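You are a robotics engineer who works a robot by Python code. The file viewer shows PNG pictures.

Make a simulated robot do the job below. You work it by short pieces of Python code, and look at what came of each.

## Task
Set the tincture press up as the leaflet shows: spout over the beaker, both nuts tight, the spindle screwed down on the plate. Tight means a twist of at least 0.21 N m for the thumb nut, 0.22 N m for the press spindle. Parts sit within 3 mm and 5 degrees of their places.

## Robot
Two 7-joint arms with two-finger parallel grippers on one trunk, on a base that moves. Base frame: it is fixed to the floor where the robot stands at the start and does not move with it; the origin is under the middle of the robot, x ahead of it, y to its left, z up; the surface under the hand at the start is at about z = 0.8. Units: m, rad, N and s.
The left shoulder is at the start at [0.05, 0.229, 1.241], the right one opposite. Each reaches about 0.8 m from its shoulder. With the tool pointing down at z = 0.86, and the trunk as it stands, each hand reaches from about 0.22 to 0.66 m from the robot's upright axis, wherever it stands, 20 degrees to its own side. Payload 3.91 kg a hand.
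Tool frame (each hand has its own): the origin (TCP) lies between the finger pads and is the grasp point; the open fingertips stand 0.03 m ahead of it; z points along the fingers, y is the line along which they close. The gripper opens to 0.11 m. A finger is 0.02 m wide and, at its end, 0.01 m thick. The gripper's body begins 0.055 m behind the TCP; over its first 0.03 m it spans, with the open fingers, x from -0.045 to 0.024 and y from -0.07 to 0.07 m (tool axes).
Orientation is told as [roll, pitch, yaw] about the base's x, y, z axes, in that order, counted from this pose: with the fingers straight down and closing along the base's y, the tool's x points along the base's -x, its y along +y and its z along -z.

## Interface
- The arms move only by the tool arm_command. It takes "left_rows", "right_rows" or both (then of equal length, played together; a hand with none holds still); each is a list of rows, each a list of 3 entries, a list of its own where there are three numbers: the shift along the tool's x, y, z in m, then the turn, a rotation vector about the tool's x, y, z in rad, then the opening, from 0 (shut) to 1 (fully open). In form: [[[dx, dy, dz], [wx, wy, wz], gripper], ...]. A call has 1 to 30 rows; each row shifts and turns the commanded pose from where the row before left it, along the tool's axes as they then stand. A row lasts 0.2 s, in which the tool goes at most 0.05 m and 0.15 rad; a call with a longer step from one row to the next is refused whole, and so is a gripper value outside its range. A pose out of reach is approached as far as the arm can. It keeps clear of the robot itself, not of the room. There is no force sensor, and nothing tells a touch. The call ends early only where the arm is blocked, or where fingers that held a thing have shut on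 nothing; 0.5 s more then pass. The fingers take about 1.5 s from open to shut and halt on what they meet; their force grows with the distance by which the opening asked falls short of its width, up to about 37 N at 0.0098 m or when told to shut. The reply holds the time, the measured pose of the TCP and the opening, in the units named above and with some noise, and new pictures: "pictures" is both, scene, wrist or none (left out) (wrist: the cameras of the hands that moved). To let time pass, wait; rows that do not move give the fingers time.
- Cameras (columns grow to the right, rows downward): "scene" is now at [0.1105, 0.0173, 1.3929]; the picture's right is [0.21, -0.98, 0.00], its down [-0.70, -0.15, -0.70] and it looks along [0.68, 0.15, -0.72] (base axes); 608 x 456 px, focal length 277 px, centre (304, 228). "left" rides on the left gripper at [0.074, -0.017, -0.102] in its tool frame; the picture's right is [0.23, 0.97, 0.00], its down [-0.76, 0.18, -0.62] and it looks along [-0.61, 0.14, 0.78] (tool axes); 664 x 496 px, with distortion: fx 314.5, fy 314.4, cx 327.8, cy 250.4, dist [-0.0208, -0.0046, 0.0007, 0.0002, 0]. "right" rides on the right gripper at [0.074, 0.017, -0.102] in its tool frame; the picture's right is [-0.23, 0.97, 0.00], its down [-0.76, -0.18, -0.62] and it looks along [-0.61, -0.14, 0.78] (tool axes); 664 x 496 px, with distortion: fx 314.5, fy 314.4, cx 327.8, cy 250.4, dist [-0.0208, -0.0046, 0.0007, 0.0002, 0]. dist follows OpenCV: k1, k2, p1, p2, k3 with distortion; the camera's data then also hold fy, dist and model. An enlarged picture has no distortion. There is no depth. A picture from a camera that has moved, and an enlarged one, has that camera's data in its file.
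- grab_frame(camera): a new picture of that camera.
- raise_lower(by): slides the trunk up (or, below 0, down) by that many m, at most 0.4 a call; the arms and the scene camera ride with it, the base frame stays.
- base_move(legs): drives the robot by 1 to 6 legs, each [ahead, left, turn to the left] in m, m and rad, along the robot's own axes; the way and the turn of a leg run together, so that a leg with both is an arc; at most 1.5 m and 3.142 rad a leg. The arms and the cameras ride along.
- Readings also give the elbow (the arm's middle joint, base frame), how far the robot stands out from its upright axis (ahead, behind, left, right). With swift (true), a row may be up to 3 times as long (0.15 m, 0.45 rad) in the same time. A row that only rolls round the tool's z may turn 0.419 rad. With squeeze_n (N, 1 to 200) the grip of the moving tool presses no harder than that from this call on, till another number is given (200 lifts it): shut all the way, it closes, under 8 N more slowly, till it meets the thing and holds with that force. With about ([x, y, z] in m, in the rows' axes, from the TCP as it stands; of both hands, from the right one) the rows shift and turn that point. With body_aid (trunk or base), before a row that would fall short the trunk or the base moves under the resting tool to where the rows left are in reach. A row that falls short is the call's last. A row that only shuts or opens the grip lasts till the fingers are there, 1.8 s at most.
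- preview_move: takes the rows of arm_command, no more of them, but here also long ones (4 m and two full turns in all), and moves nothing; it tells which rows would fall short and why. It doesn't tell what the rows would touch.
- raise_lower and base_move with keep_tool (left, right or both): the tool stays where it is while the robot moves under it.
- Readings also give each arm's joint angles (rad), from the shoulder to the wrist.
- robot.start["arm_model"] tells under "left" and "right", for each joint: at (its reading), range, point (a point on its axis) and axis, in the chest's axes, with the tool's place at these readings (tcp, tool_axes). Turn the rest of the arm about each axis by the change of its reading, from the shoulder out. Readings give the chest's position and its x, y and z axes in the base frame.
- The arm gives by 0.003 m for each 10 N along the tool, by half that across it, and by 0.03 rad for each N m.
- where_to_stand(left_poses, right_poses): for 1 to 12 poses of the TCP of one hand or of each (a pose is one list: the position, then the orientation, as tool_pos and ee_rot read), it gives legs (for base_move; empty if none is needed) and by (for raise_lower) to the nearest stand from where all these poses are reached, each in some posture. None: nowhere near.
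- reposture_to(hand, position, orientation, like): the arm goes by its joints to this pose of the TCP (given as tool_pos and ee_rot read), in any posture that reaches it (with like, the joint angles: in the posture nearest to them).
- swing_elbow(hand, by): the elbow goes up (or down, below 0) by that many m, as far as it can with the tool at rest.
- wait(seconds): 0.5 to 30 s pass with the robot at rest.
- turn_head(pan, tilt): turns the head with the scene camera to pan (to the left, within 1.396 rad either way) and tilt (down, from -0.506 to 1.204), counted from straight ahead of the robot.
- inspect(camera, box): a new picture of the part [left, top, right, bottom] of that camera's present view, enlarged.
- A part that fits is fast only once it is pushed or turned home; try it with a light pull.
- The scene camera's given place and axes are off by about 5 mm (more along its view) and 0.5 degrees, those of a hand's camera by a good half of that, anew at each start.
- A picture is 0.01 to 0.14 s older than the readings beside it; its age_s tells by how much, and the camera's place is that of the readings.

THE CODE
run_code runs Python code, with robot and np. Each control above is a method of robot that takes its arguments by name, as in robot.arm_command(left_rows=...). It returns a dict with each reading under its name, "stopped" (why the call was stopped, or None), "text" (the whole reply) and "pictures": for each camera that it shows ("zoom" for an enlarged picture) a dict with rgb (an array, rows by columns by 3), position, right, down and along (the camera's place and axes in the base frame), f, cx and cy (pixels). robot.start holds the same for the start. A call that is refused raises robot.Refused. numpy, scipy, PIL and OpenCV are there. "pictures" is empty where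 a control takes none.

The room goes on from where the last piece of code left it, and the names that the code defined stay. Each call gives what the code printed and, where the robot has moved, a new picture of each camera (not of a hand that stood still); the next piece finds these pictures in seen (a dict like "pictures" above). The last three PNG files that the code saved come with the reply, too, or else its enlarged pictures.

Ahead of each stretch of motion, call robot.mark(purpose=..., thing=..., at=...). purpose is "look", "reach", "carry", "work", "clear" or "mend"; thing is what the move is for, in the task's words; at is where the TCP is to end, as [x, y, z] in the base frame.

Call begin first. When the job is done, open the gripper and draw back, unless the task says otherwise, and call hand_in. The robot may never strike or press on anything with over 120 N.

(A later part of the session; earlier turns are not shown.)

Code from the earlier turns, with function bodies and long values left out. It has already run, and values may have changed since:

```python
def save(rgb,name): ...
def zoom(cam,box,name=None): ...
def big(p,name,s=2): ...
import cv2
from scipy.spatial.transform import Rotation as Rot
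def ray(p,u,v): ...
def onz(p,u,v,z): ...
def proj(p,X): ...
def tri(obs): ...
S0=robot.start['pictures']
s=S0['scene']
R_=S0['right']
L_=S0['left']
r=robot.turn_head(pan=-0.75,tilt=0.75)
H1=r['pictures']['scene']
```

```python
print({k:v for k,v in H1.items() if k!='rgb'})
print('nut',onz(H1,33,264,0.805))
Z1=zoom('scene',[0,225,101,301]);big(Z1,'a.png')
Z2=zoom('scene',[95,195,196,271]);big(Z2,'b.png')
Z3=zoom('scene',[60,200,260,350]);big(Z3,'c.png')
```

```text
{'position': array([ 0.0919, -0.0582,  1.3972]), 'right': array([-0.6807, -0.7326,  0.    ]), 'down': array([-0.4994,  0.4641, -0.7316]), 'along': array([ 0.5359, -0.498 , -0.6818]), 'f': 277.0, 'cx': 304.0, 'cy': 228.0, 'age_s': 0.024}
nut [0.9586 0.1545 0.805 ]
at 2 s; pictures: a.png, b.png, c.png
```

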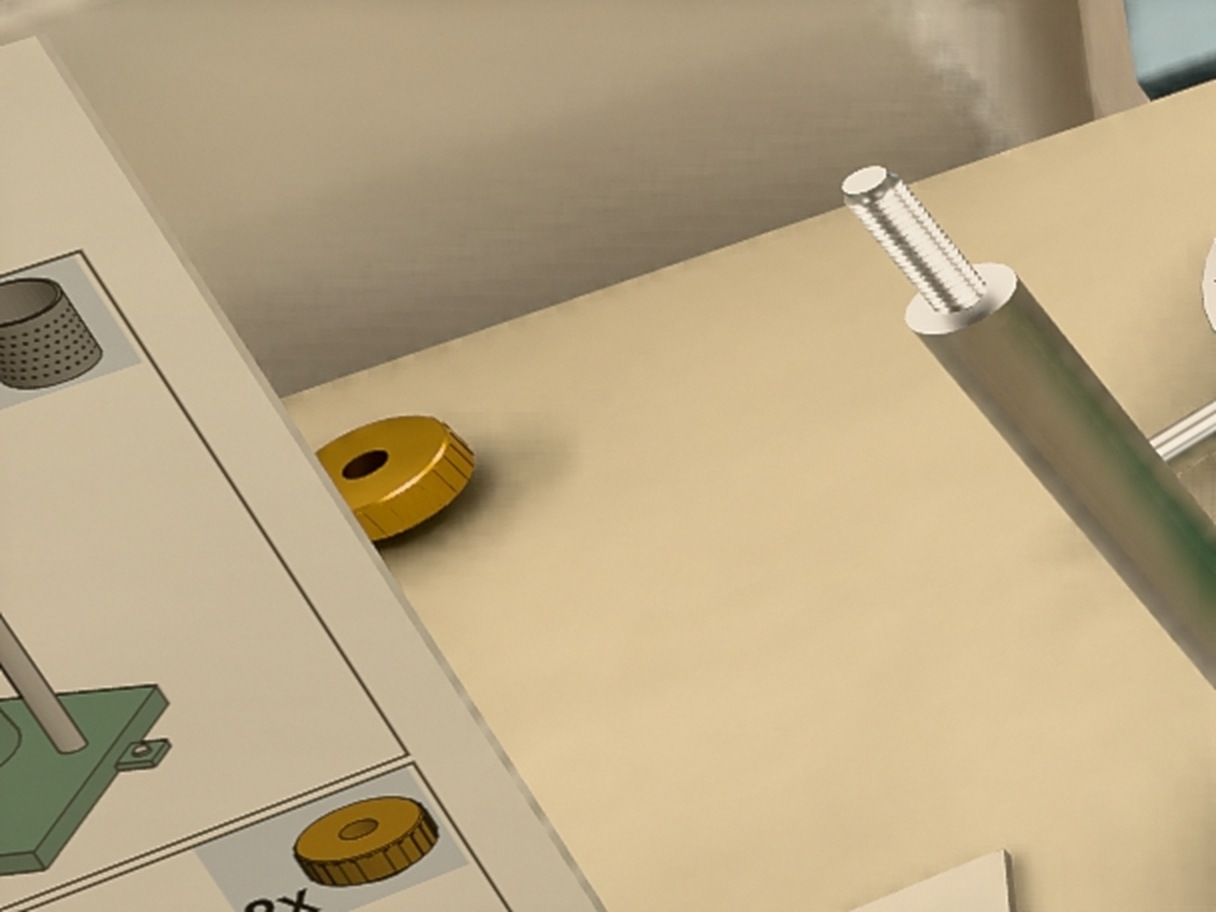

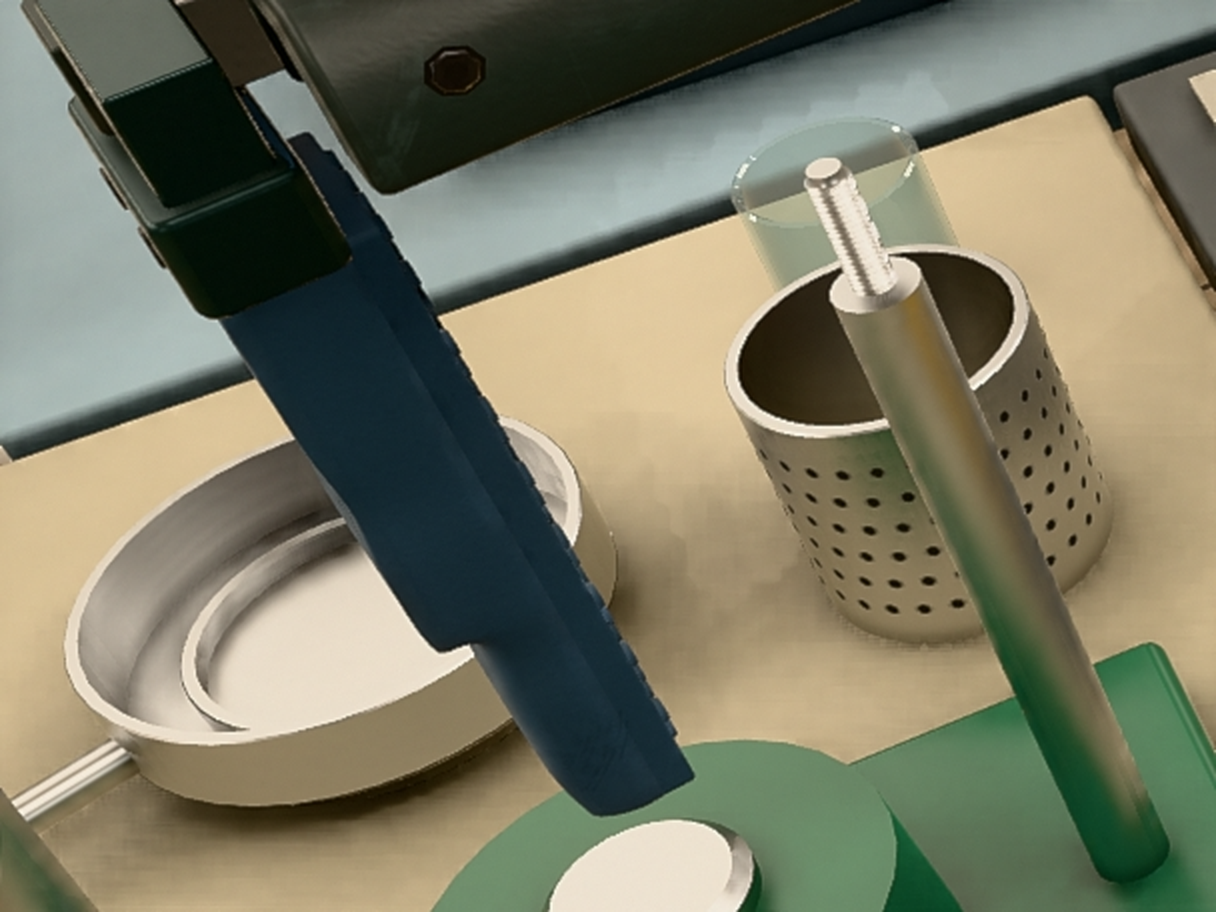

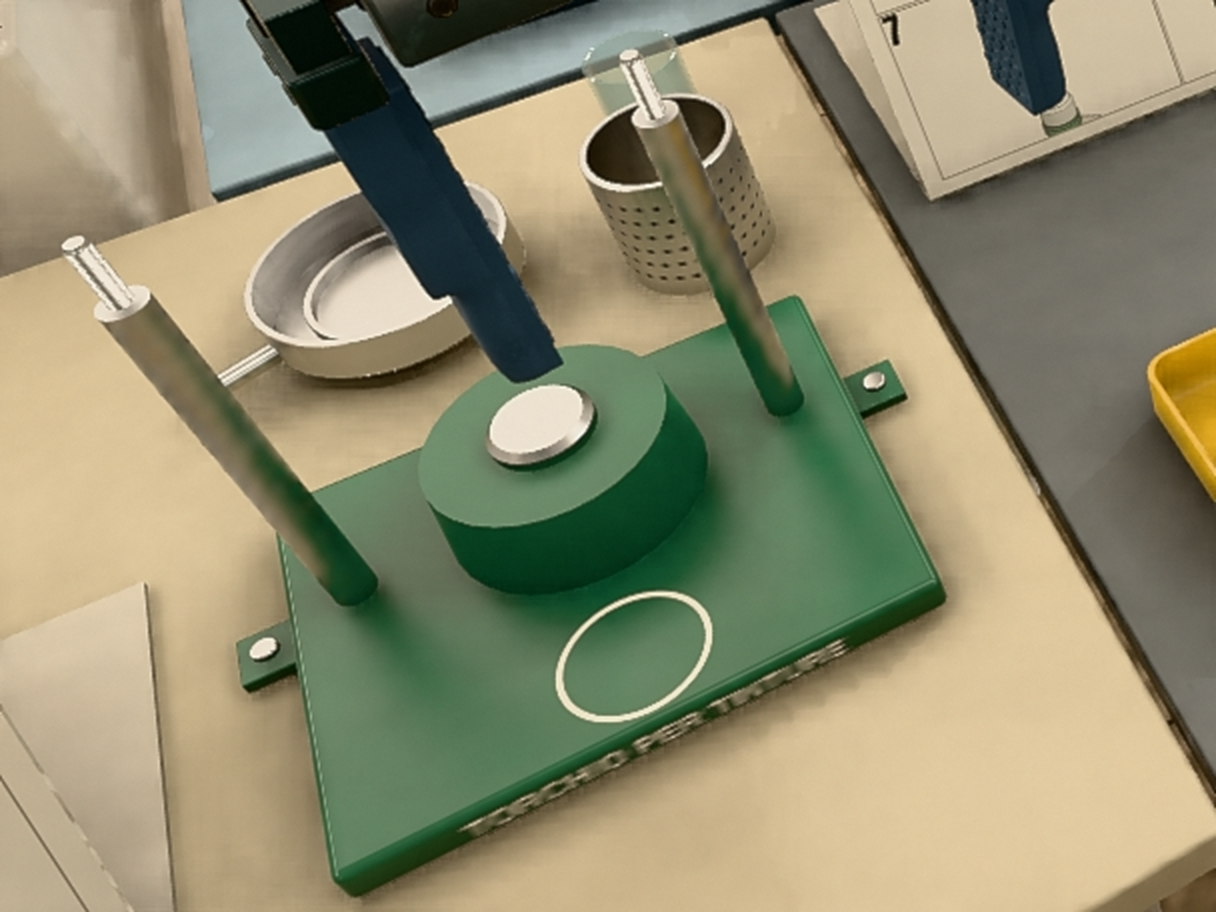

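```python
Zs_start=None
# stud tops, leaflet top
print('studL',tri([(s,355.6,171.3),(H1,71.9,240.2)]))
print('studR',tri([(H1,163.5,209.3),(L_,-55,318)]))
print('leafTR',tri([(s,329,139.8),(H1,3.2,228.1)]))
for P in ([0.90,-0.2,0.85,0,0,0],[0.96,0.155,0.83,0,0,0],[0.96,0.155,0.83,0,-0.5,0],[1.0,0.4,0.83,0,0,0],[1.1,0.1,1.1,0,0,0],[0.65,-0.07,1.05,0,0,0]):
    for h in ('right','left'):
        try:
            r=robot.where_to_stand(**{h+'_poses':[P]}); print(h,P,r['text'])
        except Exception as e: print(h,P,e)
```

```text
studL (array([0.6636, 0.0135, 1.0225]), [0.0014, 0.0014])
studR (array([ 0.6212, -0.1445,  1.0629]), [0.0261, 0.0261])
leafTR (array([0.7071, 0.0852, 1.0701]), [0.0018, 0.0018])
right [0.9, -0.2, 0.85, 0, 0, 0] legs: [[0.15, 0.075, 0.0], [0.0, 0.0, 1.047]]
by: -0.2
left [0.9, -0.2, 0.85, 0, 0, 0] legs: [[0.225, 0.15, 0.0], [0.0, 0.0, -1.571]]
by: -0.2
right [0.96, 0.155, 0.83, 0, 0, 0] legs: [[0.225, 0.225, 0.0], [0.0, 0.0, 1.047]]
by: -0.2
left [0.96, 0.155, 0.83, 0, 0, 0] legs: [[0.225, 0.15, 0.0], [0.0, 0.0, -1.571]]
by: -0.2
right [0.96, 0.155, 0.83, 0, -0.5, 0] legs: [[0.225, 0.3, 0.0], [0.0, 0.0, 0.524]]
by: -0.2
left [0.96, 0.155, 0.83, 0, -0.5, 0] legs: [[0.15, 0.075, 0.0], [0.0, 0.0, -1.047]]
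by: -0.2
right [1.0, 0.4, 0.83, 0, 0, 0] legs: [[0.225, 0.375, 0.0], [0.0, 0.0, 1.047]]
by: -0.2
left [1.0, 0.4, 0.83, 0, 0, 0] legs: [[0.225, 0.3, 0.0], [0.0, 0.0, -1.047]]
by: -0.2
right [1.1, 0.1, 1.1, 0, 0, 0] legs: None
by: None
left [1.1, 0.1, 1.1, 0, 0, 0] legs: None
by: None
right [0.65, -0.07, 1.05, 0, 0, 0] legs: [[0.15, 0.075, 0.0]]
by: 0.0
left [0.65, -0.07, 1.05, 0, 0, 0] legs: [[0.075, -0.15, 0.0], [0.0, 0.0, -0.262]]
by: 0.0
at 2 s; pictures: scene
```

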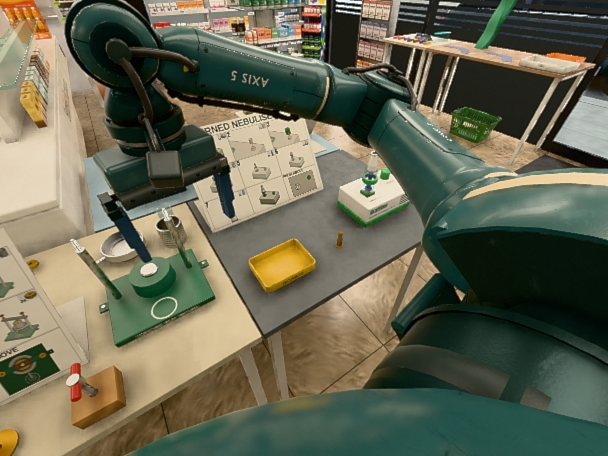

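```python
for n,(p,u,v) in dict(rlegL=(L_,214,31),rlegR=(R_,322,40),glegL=(L_,190,19),glegR=(R_,297,42),llegL=(L_,386,108),llegS=(s,222,350),lleg2=(L_,404,116),lleg2S=(s,208,344)).items(): print(n,onz(p,u,v,0))
for n,(p,u,v) in dict(a=(R_,280,61),b=(R_,660,42),c=(L_,23,22),d=(L_,473,203),e=(H1,262,338)).items(): print(n,onz(p,u,v,0.8))
AM=robot.start['arm_model']
R0=np.array([[-1,0,0],[0,1,0],[0,0,-1.]])
def rpy2R(e): return Rot.from_euler('xyz',e).as_matrix()@R0
def R2rpy(R): return Rot.from_matrix(R@R0.T).as_euler('xyz')
def Rz(a): return Rot.from_rotvec([0,0,a]).as_matrix()
def rod(a,t):
    K=np.array([[0,-a[2],a[1]],[a[2],0,-a[0]],[-a[1],a[0],0]]); return np.eye(3)+np.sin(t)*K+(1-np.cos(t))*K@K
def fk(h,q):
    m=AM[h];R=np.eye(3);t=np.zeros(3);P=[];A=[]
    for i in range(7):
        a=np.array(m['axis'][i]);a=a/np.linalg.norm(a);p=np.array(m['point'][i])
        P.append(R@p+t);A.append(R@a)
        Ri=rod(a,q[i]-m['at'][i]); t=t+R@(p-Ri@p); R=R@Ri
    return R@np.array(m['tcp'])+t, R@np.array(m['tool_axes']).T, np.array(P),np.array(A)
def ik(h,p,R,q0,chest,hd,it=80,elbow_w=None):
    C=Rz(hd);p=C.T@(np.array(p)-chest);R=C.T@R;q=np.array(q0,float);rg=np.array(AM[h]['range'])
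    for k in range(it):
        t,Rt,P,A=fk(h,q);e=np.r_[p-t,0.3*Rot.from_matrix(R@Rt.T).as_rotvec()]
        if np.linalg.norm(e)<1e-4:break
        J=np.vstack([np.cross(A,t-P).T,0.3*A.T]);dq=J.T@np.linalg.solve(J@J.T+1e-4*np.eye(6),e)
        dq*=min(1,0.3/np.abs(dq).max());q=np.clip(q+dq,rg[:,0]+.03,rg[:,1]-.03)
    return q,np.linalg.norm(e),(C@P.T).T+chest
print(fk('right',[0]*7)[2],fk('right',[0]*7)[0],fk('right',[0]*7)[1])
seen_st=set()
import re,ast
for P in ([0.92,-0.3,0.85],[0.88,-0.3,0.85],[0.95,-0.2,0.85],[0.98,-0.15,0.85],[1.02,-0.05,0.85],[1.04,0.1,0.85],[1.06,0.2,0.85],[1.08,0.3,0.85],[1.1,0.3,0.85],[1.06,0.45,0.85],[0.85,-0.1,1.05],[0.8,-0.1,1.05],[0.75,-0.1,1.05]):
    for h in ('right','left'):
        r=robot.where_to_stand(**{h+'_poses':[P+[0,0,0]]}); print(h,P,r['text'].replace('\n',' '))
```

```text
rlegL [ 0.4228 -0.1362  0.    ]
rlegR [ 0.4118 -0.1525  0.    ]
glegL [ 0.4053 -0.2171  0.    ]
glegR [ 0.3978 -0.2361  0.    ]
llegL [0.5289 0.5275 0.    ]
llegS [0.5314 0.5187 0.    ]
lleg2 [0.5408 0.6076 0.    ]
lleg2S [0.5441 0.5989 0.    ]
a [ 0.3643 -0.1841  0.8   ]
b [0.4462 0.292  0.8   ]
c [ 0.3658 -0.168   0.8   ]
d [0.4852 0.5595 0.8   ]
e [ 0.3626 -0.1826  0.8   ]
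[[ 0.05   -0.1646  0.    ]
 [ 0.05   -0.229   0.    ]
 [ 0.05   -0.229  -0.093 ]
 [ 0.07   -0.229  -0.31  ]
 [ 0.05   -0.2291 -0.4061]
 [ 0.05   -0.2291 -0.6101]
 [ 0.05   -0.2291 -0.6651]] [ 0.05   -0.229  -0.8001] [[-1.     -0.0002 -0.0001]
 [-0.0002  1.     -0.0002]
 [ 0.0001 -0.0002 -1.    ]]
right [0.92, -0.3, 0.85] legs: None by: None
left [0.92, -0.3, 0.85] legs: None by: None
right [0.88, -0.3, 0.85] legs: [[0.075, -0.3, 0.0], [0.0, 0.0, 1.571]] by: -0.2
left [0.88, -0.3, 0.85] legs: [[0.075, -0.225, 0.0], [0.0, 0.0, -1.571]] by: -0.2
right [0.95, -0.2, 0.85] legs: None by: None
left [0.95, -0.2, 0.85] legs: [[0.225, 0.15, 0.0], [0.0, 0.0, -1.571]] by: -0.2
right [0.98, -0.15, 0.85] legs: None by: None
left [0.98, -0.15, 0.85] legs: None by: None
right [1.02, -0.05, 0.85] legs: None by: None
left [1.02, -0.05, 0.85] legs: None by: None
right [1.04, 0.1, 0.85] legs: None by: None
left [1.04, 0.1, 0.85] legs: None by: None
right [1.06, 0.2, 0.85] legs: None by: None
left [1.06, 0.2, 0.85] legs: None by: None
right [1.08, 0.3, 0.85] legs: None by: None
left [1.08, 0.3, 0.85] legs: None by: None
right [1.1, 0.3, 0.85] legs: None by: None
left [1.1, 0.3, 0.85] legs: None by: None
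right [1.06, 0.45, 0.85] legs: None by: None
left [1.06, 0.45, 0.85] legs: None by: None
right [0.85, -0.1, 1.05] legs: [[0.15, 0.075, 0.0], [0.0, 0.0, 1.047]] by: 0.0
left [0.85, -0.1, 1.05] legs: [[0.15, 0.075, 0.0], [0.0, 0.0, -1.571]] by: 0.0
right [0.8, -0.1, 1.05] legs: [[0.225, 0.15, 0.0], [0.0, 0.0, 0.262]] by: -0.1
left [0.8, -0.1, 1.05] legs: [[0.075, -0.15, 0.0], [0.0, 0.0, -1.047]] by: 0.0
right [0.75, -0.1, 1.05] legs: [[0.15, 0.075, 0.0], [0.0, 0.0, 0.262]] by: 0.0
left [0.75, -0.1, 1.05] legs: [[0.075, 0.0, 0.0], [0.0, 0.0, -1.047]] by: 0.0
at 2 s; pictures: scene
```

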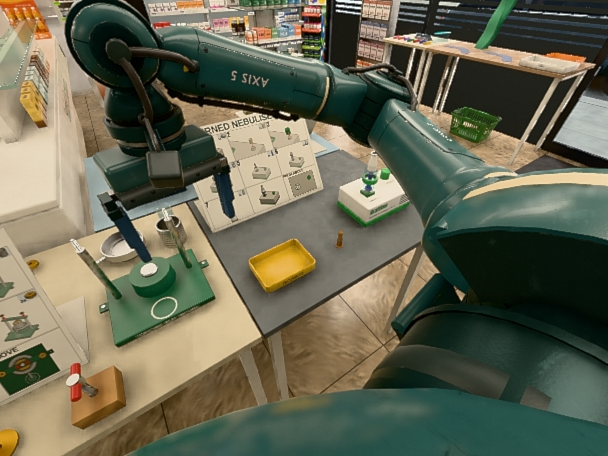

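```python
import pickle,time
PIC={}
SZ={'scene':(608,456),'left':(664,496),'right':(664,496)}
def full(cam,key=None):
    p=robot.grab_frame(camera=cam)['pictures'][cam]; p['cam']=cam
    if key: PIC[key]=p
    return p
def zat(cam,X,mag,key=None,ref=None):
    ref=ref or full(cam); u,v=proj(ref,X)[0] if len(X)==3 else X
    W,H=SZ[cam];w=W/mag;h=H/mag
    l=float(np.clip(u-w/2,0,W-w));t=float(np.clip(v-h/2,0,H-h))
    p=zoom(cam,[int(round(l)),int(round(t)),int(round(l+w)),int(round(t+h))]);p['cam']=cam
    if key: PIC[key]=p
    return p
def sheet(ps,name,cols=2):
    ims=[np.asarray(p['rgb'] if isinstance(p,dict) else p).astype(np.uint8) for p in ps]
    H=max(i.shape[0] for i in ims);W=max(i.shape[1] for i in ims);rows=(len(ims)+cols-1)//cols
    o=np.zeros((H*rows,W*cols,3),np.uint8)
    for k,i in enumerate(ims): o[k//cols*H:k//cols*H+i.shape[0],k%cols*W:k%cols*W+i.shape[1]]=i
    save(o,name)
for k,p in (('s1_studL',Z1),('s1_studR',Z2),('s1_press',Z3)): p['cam']='scene';PIC[k]=p
a=[zat('right',(385,220),3.5,'r0_press'),zat('right',(585,105),4,'r0_sp'),zat('left',(100,185),4.5,'l0_press'),zat('left',(316,183),6,'l0_plate'),zat('left',(10,268),6,'l0_studR'),zat('scene',(60,410),4.5,'s1_sp')]
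sheet(a,'a.png')
for p in a: print({k:v for k,v in p.items() if k!='rgb'},p['rgb'].shape)
for z in (0.84,0.85,0.86): print('beaker',z,onz(Z2,412.5,86,z),np.linalg.norm(onz(Z2,367,98,z)-onz(Z2,459,74,z)))
print('basket',onz(Z2,440,170,0.875),onz(Z2,483,272,0.80))
print('neb leaflet BL',onz(H1,213,232,0.8),'BR',onz(H1,323,189,0.8))
```

```text
{'position': array([ 0.3216, -0.1115,  1.2612]), 'right': array([0.2295, 0.9733, 0.0004]), 'down': array([ 0.7615, -0.1798,  0.6228]), 'along': array([ 0.6062, -0.1427, -0.7824]), 'f': 1091.8, 'cx': 131.5, 'cy': 355.7, 'age_s': 0.049, 'cam': 'right'} (498, 664, 3)
{'position': array([ 0.3216, -0.1115,  1.2612]), 'right': array([0.2295, 0.9733, 0.0004]), 'down': array([ 0.7615, -0.1798,  0.6228]), 'along': array([ 0.6062, -0.1427, -0.7824]), 'f': 1143.6, 'cx': -624.1, 'cy': 800.2, 'age_s': 0.049, 'cam': 'right'} (498, 664, 3)
{'position': array([0.2611, 0.2305, 1.3087]), 'right': array([-0.2283,  0.9736, -0.0004]), 'down': array([0.7609, 0.1788, 0.6238]), 'along': array([ 0.6073,  0.1421, -0.7816]), 'f': 1332.4, 'cx': 1319.1, 'cy': 534.9, 'age_s': 0.027, 'cam': 'left'} (498, 664, 3)
{'position': array([0.2611, 0.2305, 1.3087]), 'right': array([-0.2283,  0.9736, -0.0004]), 'down': array([0.7609, 0.1788, 0.6238]), 'along': array([ 0.6073,  0.1421, -0.7816]), 'f': 1891.0, 'cx': 403.2, 'cy': 655.8, 'age_s': 0.027, 'cam': 'left'} (498, 664, 3)
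{'position': array([0.2611, 0.2305, 1.3087]), 'right': array([-0.2283,  0.9736, -0.0004]), 'down': array([0.7609, 0.1788, 0.6238]), 'along': array([ 0.6073,  0.1421, -0.7816]), 'f': 1752.3, 'cx': 1886.3, 'cy': 149.1, 'age_s': 0.027, 'cam': 'left'} (498, 664, 3)
{'position': array([ 0.0919, -0.0582,  1.3972]), 'right': array([-0.6807, -0.7326,  0.    ]), 'down': array([-0.4994,  0.4641, -0.7316]), 'along': array([ 0.5359, -0.498 , -0.6818]), 'f': 1247.7, 'cx': 1369.1, 'cy': -570.8, 'age_s': 0.024, 'cam': 'scene'} (456, 608, 3)
beaker 0.84 [ 0.8976 -0.1973  0.84  ] 0.04594712068495987
beaker 0.85 [ 0.8831 -0.1948  0.85  ] 0.045122513350340995
beaker 0.86 [ 0.8687 -0.1923  0.86  ] 0.04429790601572221
basket [ 0.7768 -0.1726  0.875 ] [ 0.7856 -0.1728  0.8   ]
neb leaflet BL [ 0.7408 -0.2744  0.8   ] BR [ 0.6692 -0.6913  0.8   ]
at 2 s; pictures: a.png
```

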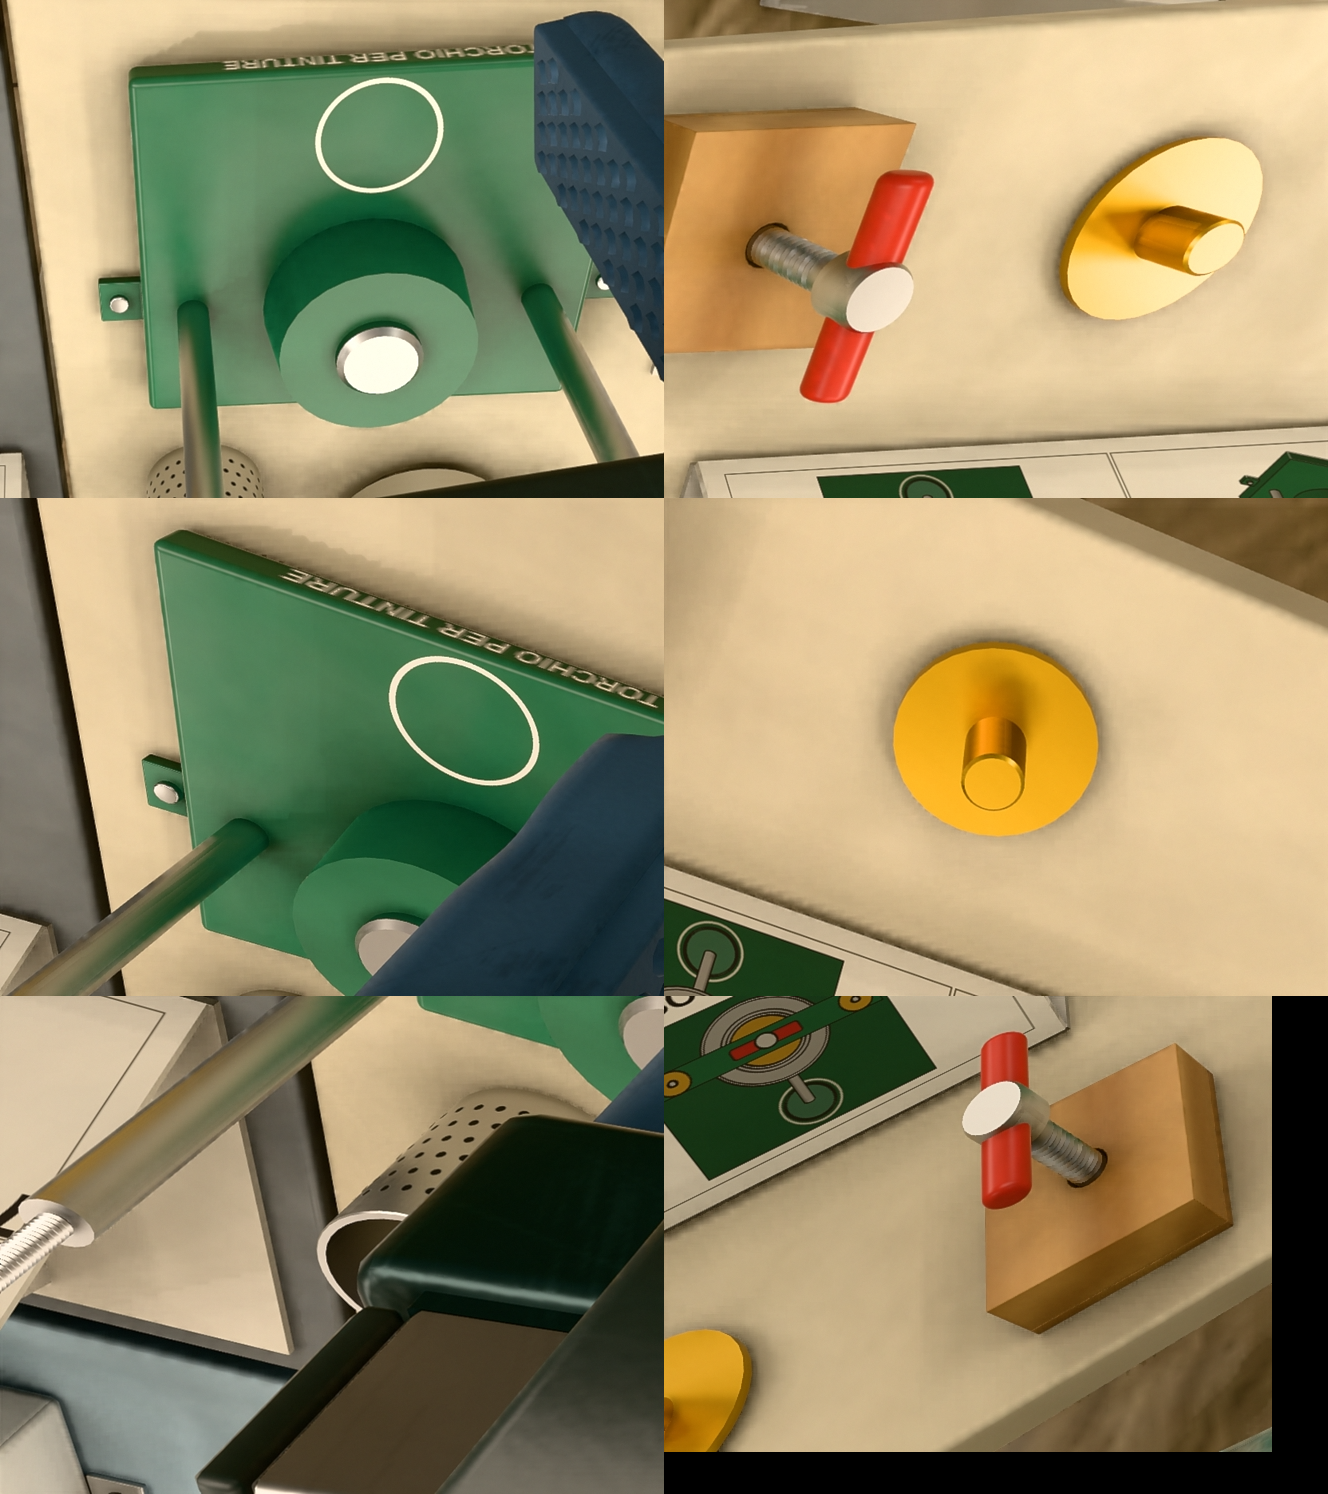

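```python
def arc(dx,dy,th):
    if abs(th)<1e-6: return [dx,dy,0]
    V=np.array([[np.sin(th),-(1-np.cos(th))],[1-np.cos(th),np.sin(th)]])/th
    a=np.linalg.solve(V,[dx,dy]); return [float(a[0]),float(a[1]),float(th)]
robot.mark(purpose="reach",thing="beaker",at=[0.883,-0.195,0.85])
r=robot.base_move(legs=[arc(0.222,0.15,0.45)]); print(r['text']); ST=r
big(r['pictures']['scene'],'a.png',2.5)
```

```text
t: 3.9
left_tool_pos: [0.414, 0.5222, 1.2057]
left_ee_rot: [-0.001, 0.0, 0.456]
left_gripper_width: 0.1101
left_joint angles: [-0.269, 2.281, 0.595, 2.155, -0.876, 1.381, -2.314]
left_elbow: [0.133, 0.6165, 1.4421]
right_tool_pos: [0.6354, 0.2097, 1.1587]
right_ee_rot: [0.0, 0.002, 0.455]
right_gripper_width: 0.1098
right_joint angles: [1.569, 0.644, -1.211, 1.951, -1.433, 1.902, -1.81]
right_elbow: [0.6735, -0.0718, 1.2487]
trunk travel left (down, up): [-0.461, 0.042]
robot x, y, heading: [0.2234, 0.1498, 0.458]
stands out: [0.441, 0.295, 0.53, 0.466]
chest position: [0.2216, 0.1525, 1.2409]
chest axes: [[0.8981, 0.4398, -0.0005], [-0.4398, 0.8981, -0.0003], [0.0003, 0.0005, 1.0]]
head pan, tilt: [-0.749, 0.75]
at 4 s; pictures: scene, right, left, a.png
```

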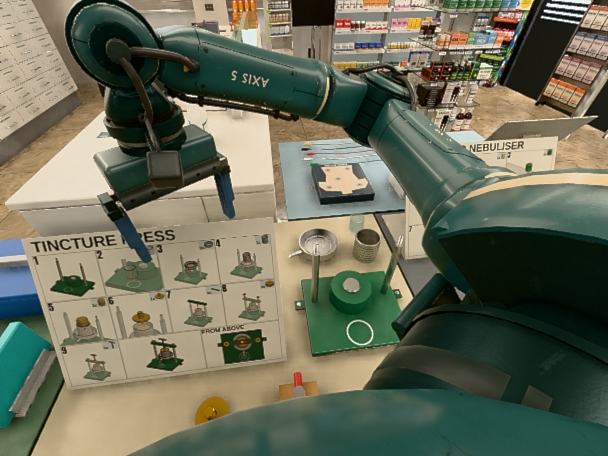

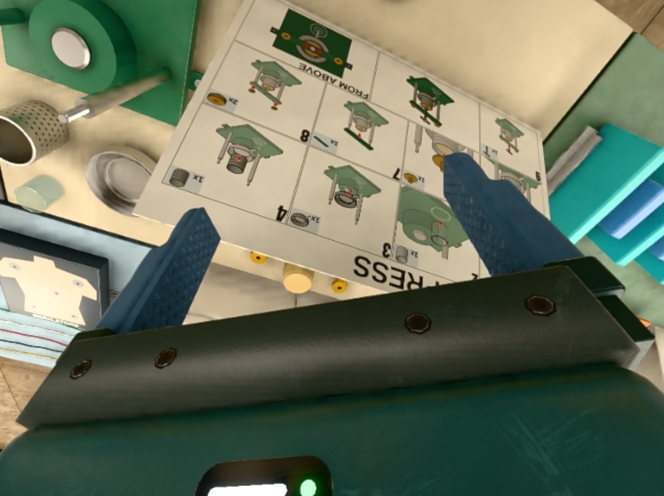

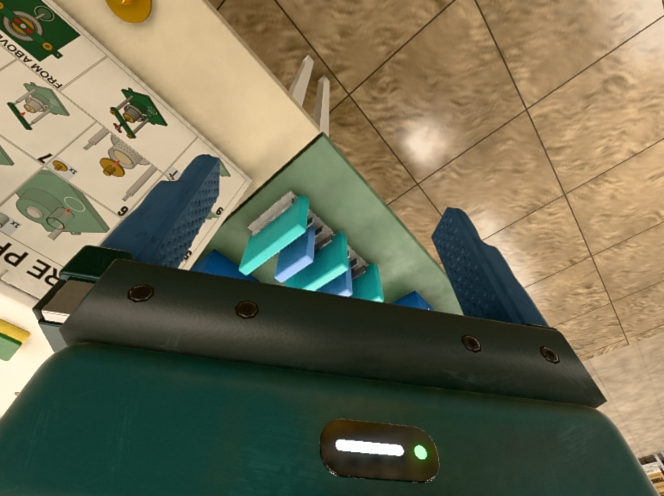

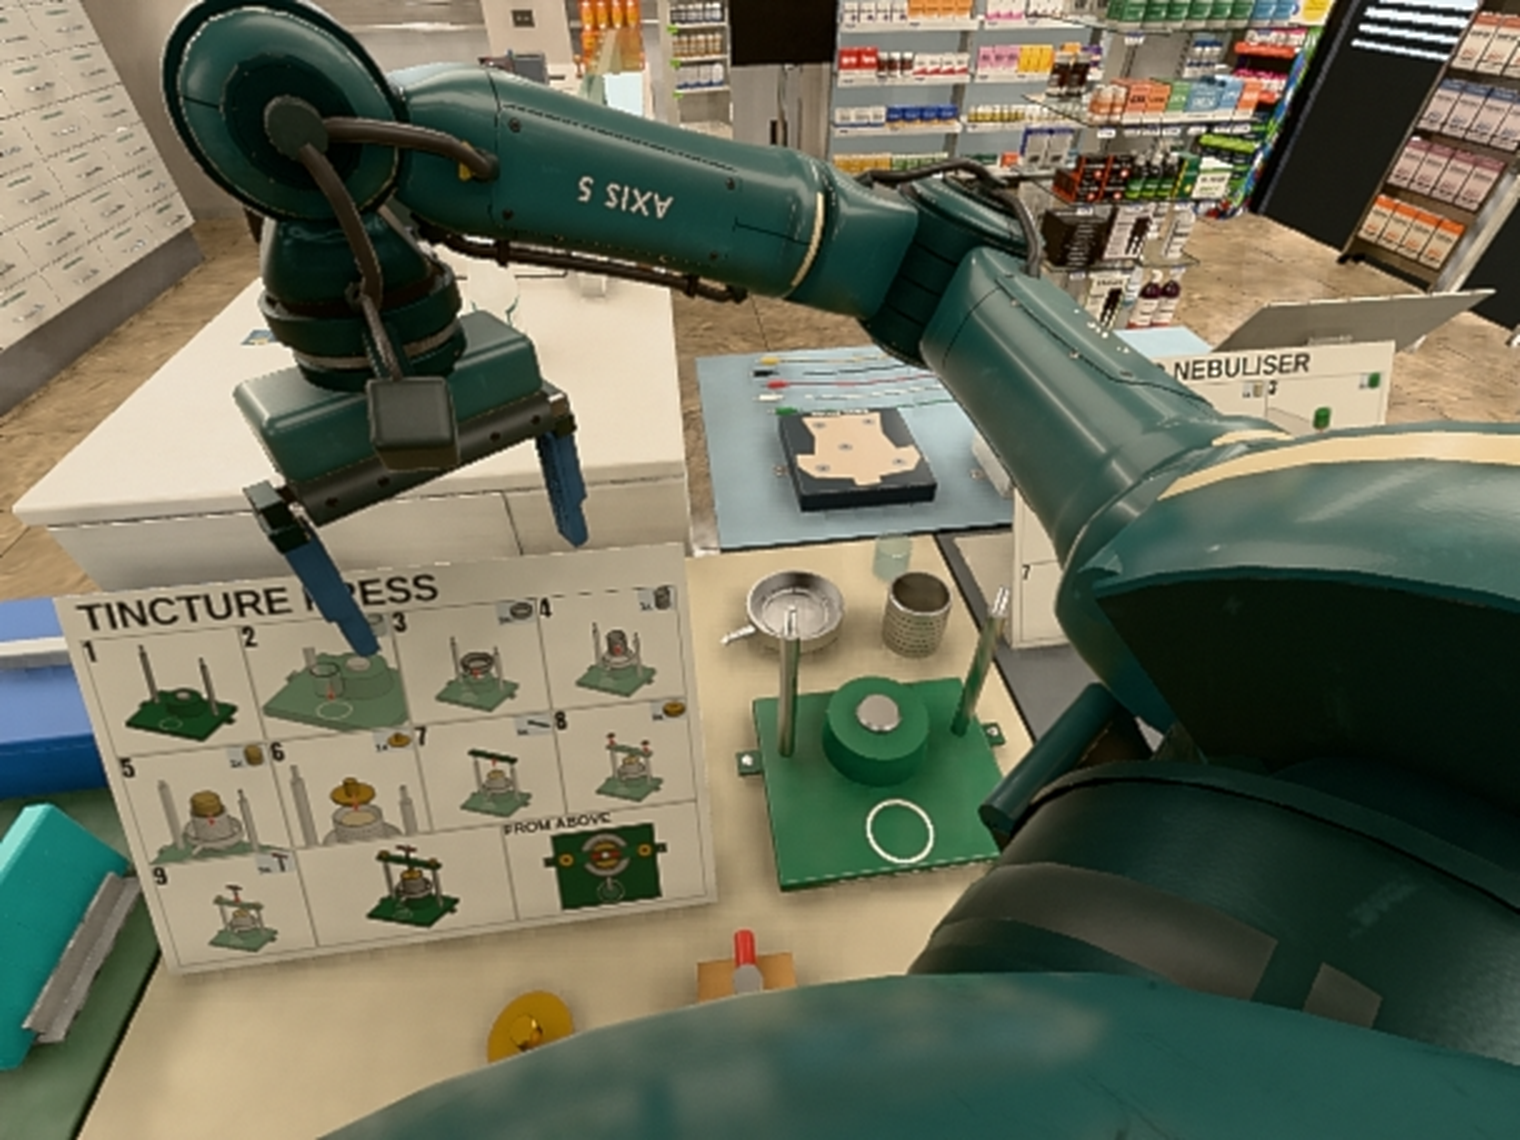

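```python
fs=full('scene','s2');fr=full('right','r2');fl=full('left','l2')
a=[zat('scene',(335,240),5.5,'s2_back'),zat('scene',(352,300),4.5,'s2_press'),zat('scene',(385,250),6,'s2_studR'),zat('scene',(255,400),4,'s2_sp'),zat('scene',(80,300),4,'s2_leaf1'),zat('scene',(110,360),5,'s2_leaf2')]
sheet(a,'a.png')
b=[zat('right',(298,270),5,'r2_nuts'),zat('right',(80,150),3.5,'r2_back'),zat('right',(100,60),3,'r2_press'),zat('left',(130,30),5,'l2_plate')]
sheet(b,'b.png')
```

```text
at 4 s; pictures: a.png, b.png
```

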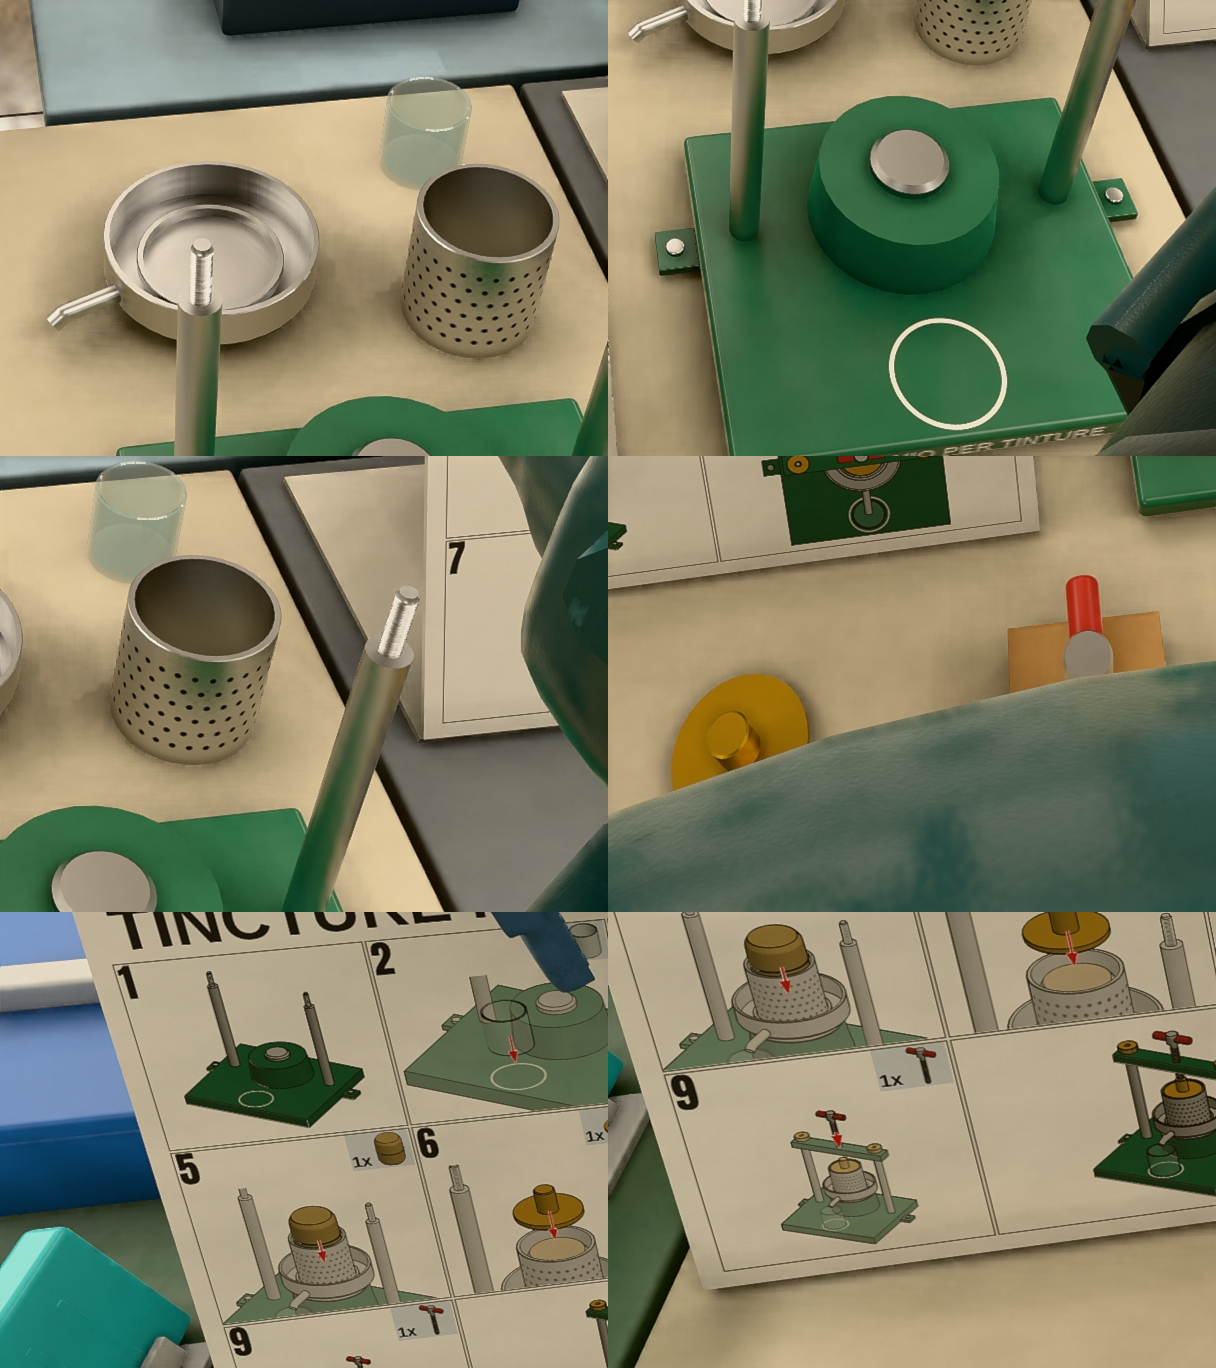

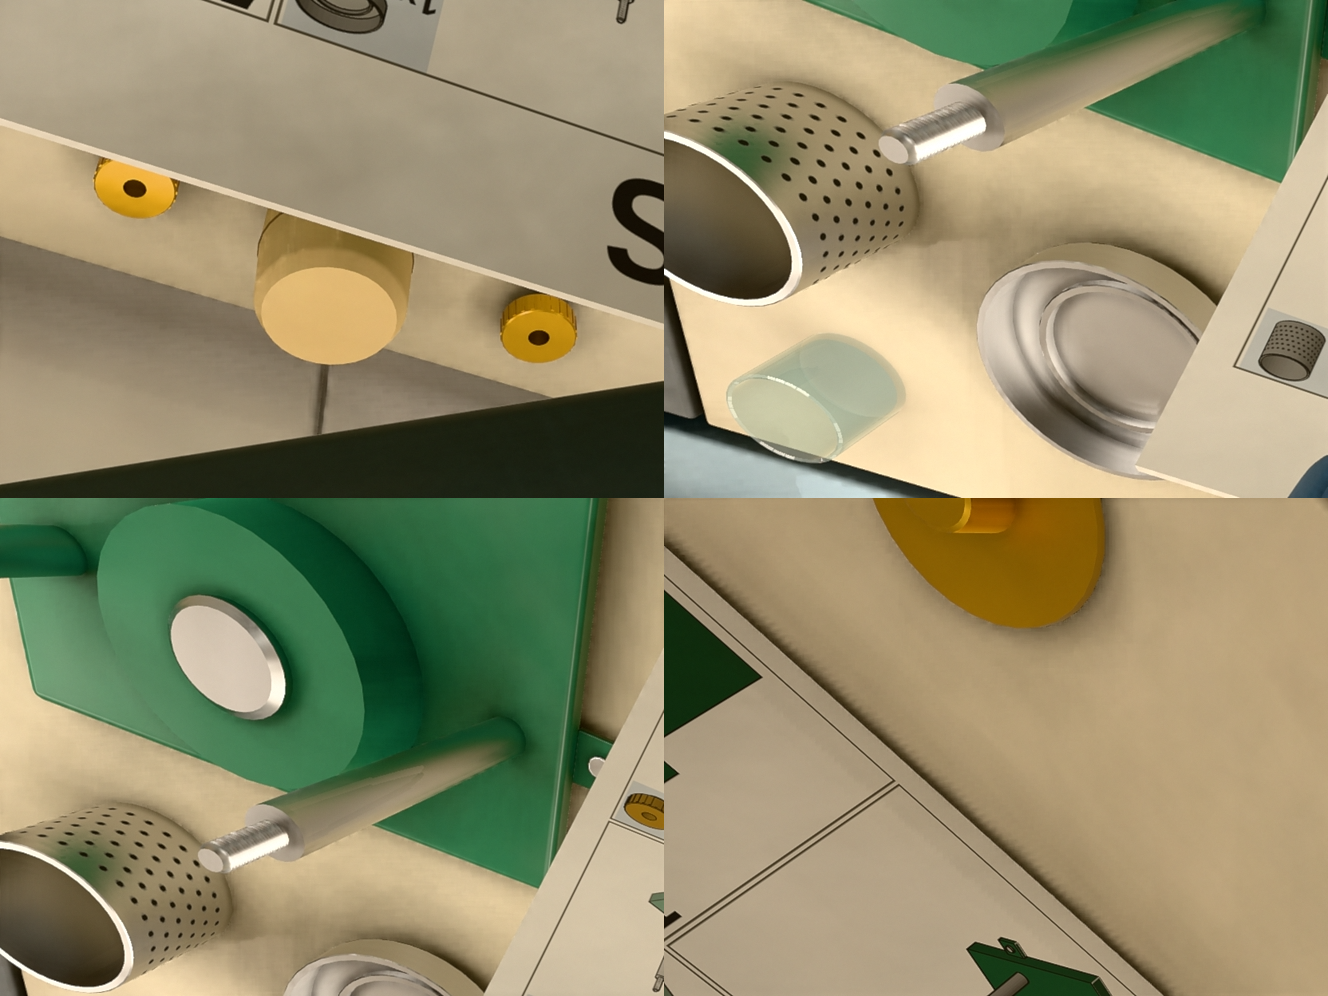

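```python
from scipy.optimize import least_squares
OBS=[]
def add(k,s=1,off=(0,0),**kw):
    for n,(u,v) in kw.items(): OBS.append((k,n,(u-off[0])/s,(v-off[1])/s))
add('r0_press',ring=(379.5,135),boss=(382,364.5),ped=(378.5,350),lugR=(119.5,304.5))
add('r0_sp',sp=(216,298),knob=(551.5,248))
add('l0_press',ring=(464,222.5),lugR=(166,295)); add('l0_plate',knob=(329,286.5)); add('l0_studR',shR=(57,226))
add('s1_sp',sp=(328,110))
add('s1_studL',2,studL=(865,182),shL=(961,298),nut1=(365,464))
add('s1_studR',2,studR=(824,168),shR=(876,285),beaker=(825,172),basket=(877,340))
add('s1_press',2,ring=(634,656),boss=(538,419),lugL=(264,648),lugR=(873,380),ped=(543,435))
add('s2_back',studL=(202,246),shL=(199.5,303),beaker=(429,104),basket=(487.5,212))
add('s2_press',ring=(339.5,373),boss=(302,156),ped=(301,169),lugL=(67,246),lugR=(506.5,194))
add('s2_studR',studR=(407,137),shR=(389.5,196))
add('s2_sp',sp=(480,201),knob=(120,279))
add('r2_nuts',nut1=(134.5,188))
add('r2_back',studL=(229,149),shL=(306,117),beaker=(121,419))
add('r2_press',boss=(222,157))
CAL={c:np.zeros(6) for c in ('scene','left','right')}
def cor(p,c=None,d=None):
    c=CAL[p['cam']] if c is None else c
    if d is not None: c=c+d
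    M=np.stack([p['right'],p['down'],p['along']],1); U,_,Vt=np.linalg.svd(M); M=U@Vt
    q=dict(p); q['position']=p['position']+M@c[:3]; M2=M@Rot.from_rotvec(c[3:]).as_matrix()
    q['right'],q['down'],q['along']=M2.T; return q
def BA(verbose=True):
    global PT
    names=sorted({o[1] for o in OBS}); names=[n for n in names if len({o[0].split('_')[0] for o in OBS if o[1]==n})>1]
    obs=[o for o in OBS if o[1] in names]; poses=sorted({o[0].split('_')[0] for o in obs}); cams=list(CAL)
    X0=np.array([tri([(PIC[k],u,v) for k,m,u,v in obs if m==n])[0] for n in names])
    def un(x): return x[:18].reshape(3,6),x[18:18+6*len(poses)].reshape(-1,6),x[18+6*len(poses):].reshape(-1,3)
    def res(x):
        C,D,X=un(x);r=[];cache={}
        for k,n,u,v in obs:
            if k not in cache: cache[k]=cor(PIC[k],C[cams.index(PIC[k]['cam'])],D[poses.index(k.split('_')[0])])
            r+=list((proj(cache[k],X[names.index(n)])[0]-[u,v])/1.0)
        r+=list(C[0]/[.004,.004,.008,.008,.008,.008])+list((C[1:]/[.0025,.0025,.004,.005,.005,.005]).ravel())+list((D/[.0004,.0004,.0004,.001,.001,.001]).ravel())
        for a,b in (('studL','shL'),('studR','shR'),('boss','ped')): r+=list((X[names.index(a)]-X[names.index(b)])[:2]/0.0002)
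        for a,b in (('studL','studR'),('shL','shR'),('lugL','lugR')): r.append((X[names.index(a)]-X[names.index(b)])[2]/0.0001); r+=list(((X[names.index(a)]+X[names.index(b)])/2-X[names.index('boss')])[:2]/0.0002)
        return np.array(r)
    sol=least_squares(res,np.r_[np.zeros(18+6*len(poses)),X0.ravel()],x_scale=0.001,loss='soft_l1')
    C,D,X=un(sol.x); sd=np.sqrt(np.diag(np.linalg.inv(sol.jac.T@sol.jac))); Cs,_,Xs=un(sd)
    for i,c in enumerate(cams): CAL[c]=C[i].copy(); print(c,C[i],Cs[i])
    PT={n:X[i].copy() for i,n in enumerate(names)}
    for i,n in enumerate(names): print(n,X[i],Xs[i])
    for i,p in enumerate(poses): print(p,D[i])
    rr=sol.fun[:2*len(obs)].reshape(-1,2); print('rms',rr.std(),[(o[:2],e.round(1)) for o,e in zip(obs,rr) if np.abs(e).max()>2])
BA()
print('nut2',onz(cor(PIC['r2_nuts']),539,337.5,PT['nut1'][2]),'bag',onz(cor(PIC['r2_nuts']),329,315,0.865))
```

```text
scene [ 0.0003  0.0027  0.0026  0.0008 -0.0002  0.0078] [0.0018 0.0022 0.0032 0.0024 0.0024 0.0022]
left [-0.0012  0.     -0.0057 -0.0035 -0.007  -0.0025] [0.0022 0.0019 0.0036 0.0032 0.0044 0.0028]
right [ 0.0009  0.0005  0.002  -0.0005 -0.0002 -0.0028] [0.0021 0.002  0.0037 0.0024 0.0026 0.0025]
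basket [ 0.7828 -0.1747  0.871 ] [0.0046 0.0033 0.0042]
beaker [ 0.891  -0.1984  0.8447] [0.0049 0.0035 0.0042]
boss [ 0.6592 -0.0713  0.8674] [0.0037 0.0027 0.004 ]
knob [0.5103 0.2617 0.8316] [0.003  0.002  0.0045]
lugL [0.6797 0.0489 0.8105] [0.0036 0.0025 0.0042]
lugR [ 0.6388 -0.1915  0.8105] [0.0038 0.003  0.0042]
nut1 [0.952  0.1527 0.8168] [0.0053 0.0029 0.0046]
ped [ 0.6592 -0.0713  0.8575] [0.0037 0.0027 0.0041]
ring [ 0.5678 -0.0558  0.8205] [0.0035 0.0026 0.0042]
shL [0.6735 0.0125 0.9864] [0.0036 0.0025 0.0037]
shR [ 0.645  -0.1552  0.9864] [0.0038 0.0029 0.0037]
sp [0.4718 0.1079 0.9044] [0.0029 0.0021 0.004 ]
studL [0.6735 0.0124 1.0144] [0.0036 0.0025 0.0036]
studR [ 0.645  -0.1552  1.0144] [0.0038 0.0029 0.0036]
l0 [-0.      0.     -0.     -0.0001 -0.0002 -0.0001]
r0 [-0.      0.0002  0.     -0.0002 -0.      0.0003]
r2 [ 0.     -0.0002  0.      0.0002  0.     -0.0004]
s1 [ 0.0001  0.0002 -0.      0.0001  0.0002 -0.0003]
s2 [-0.     -0.0001  0.     -0.0001 -0.0002  0.0004]
rms 0.6567062661299291 [(('s2_back', 'shL'), array([-0.1, -2.4])), (('r2_press', 'boss'), array([-1. ,  2.9]))]
nut2 [0.9942 0.3175 0.8168] bag [0.9532 0.2293 0.865 ]
at 4 s; pictures: none, as the robot has not moved
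```

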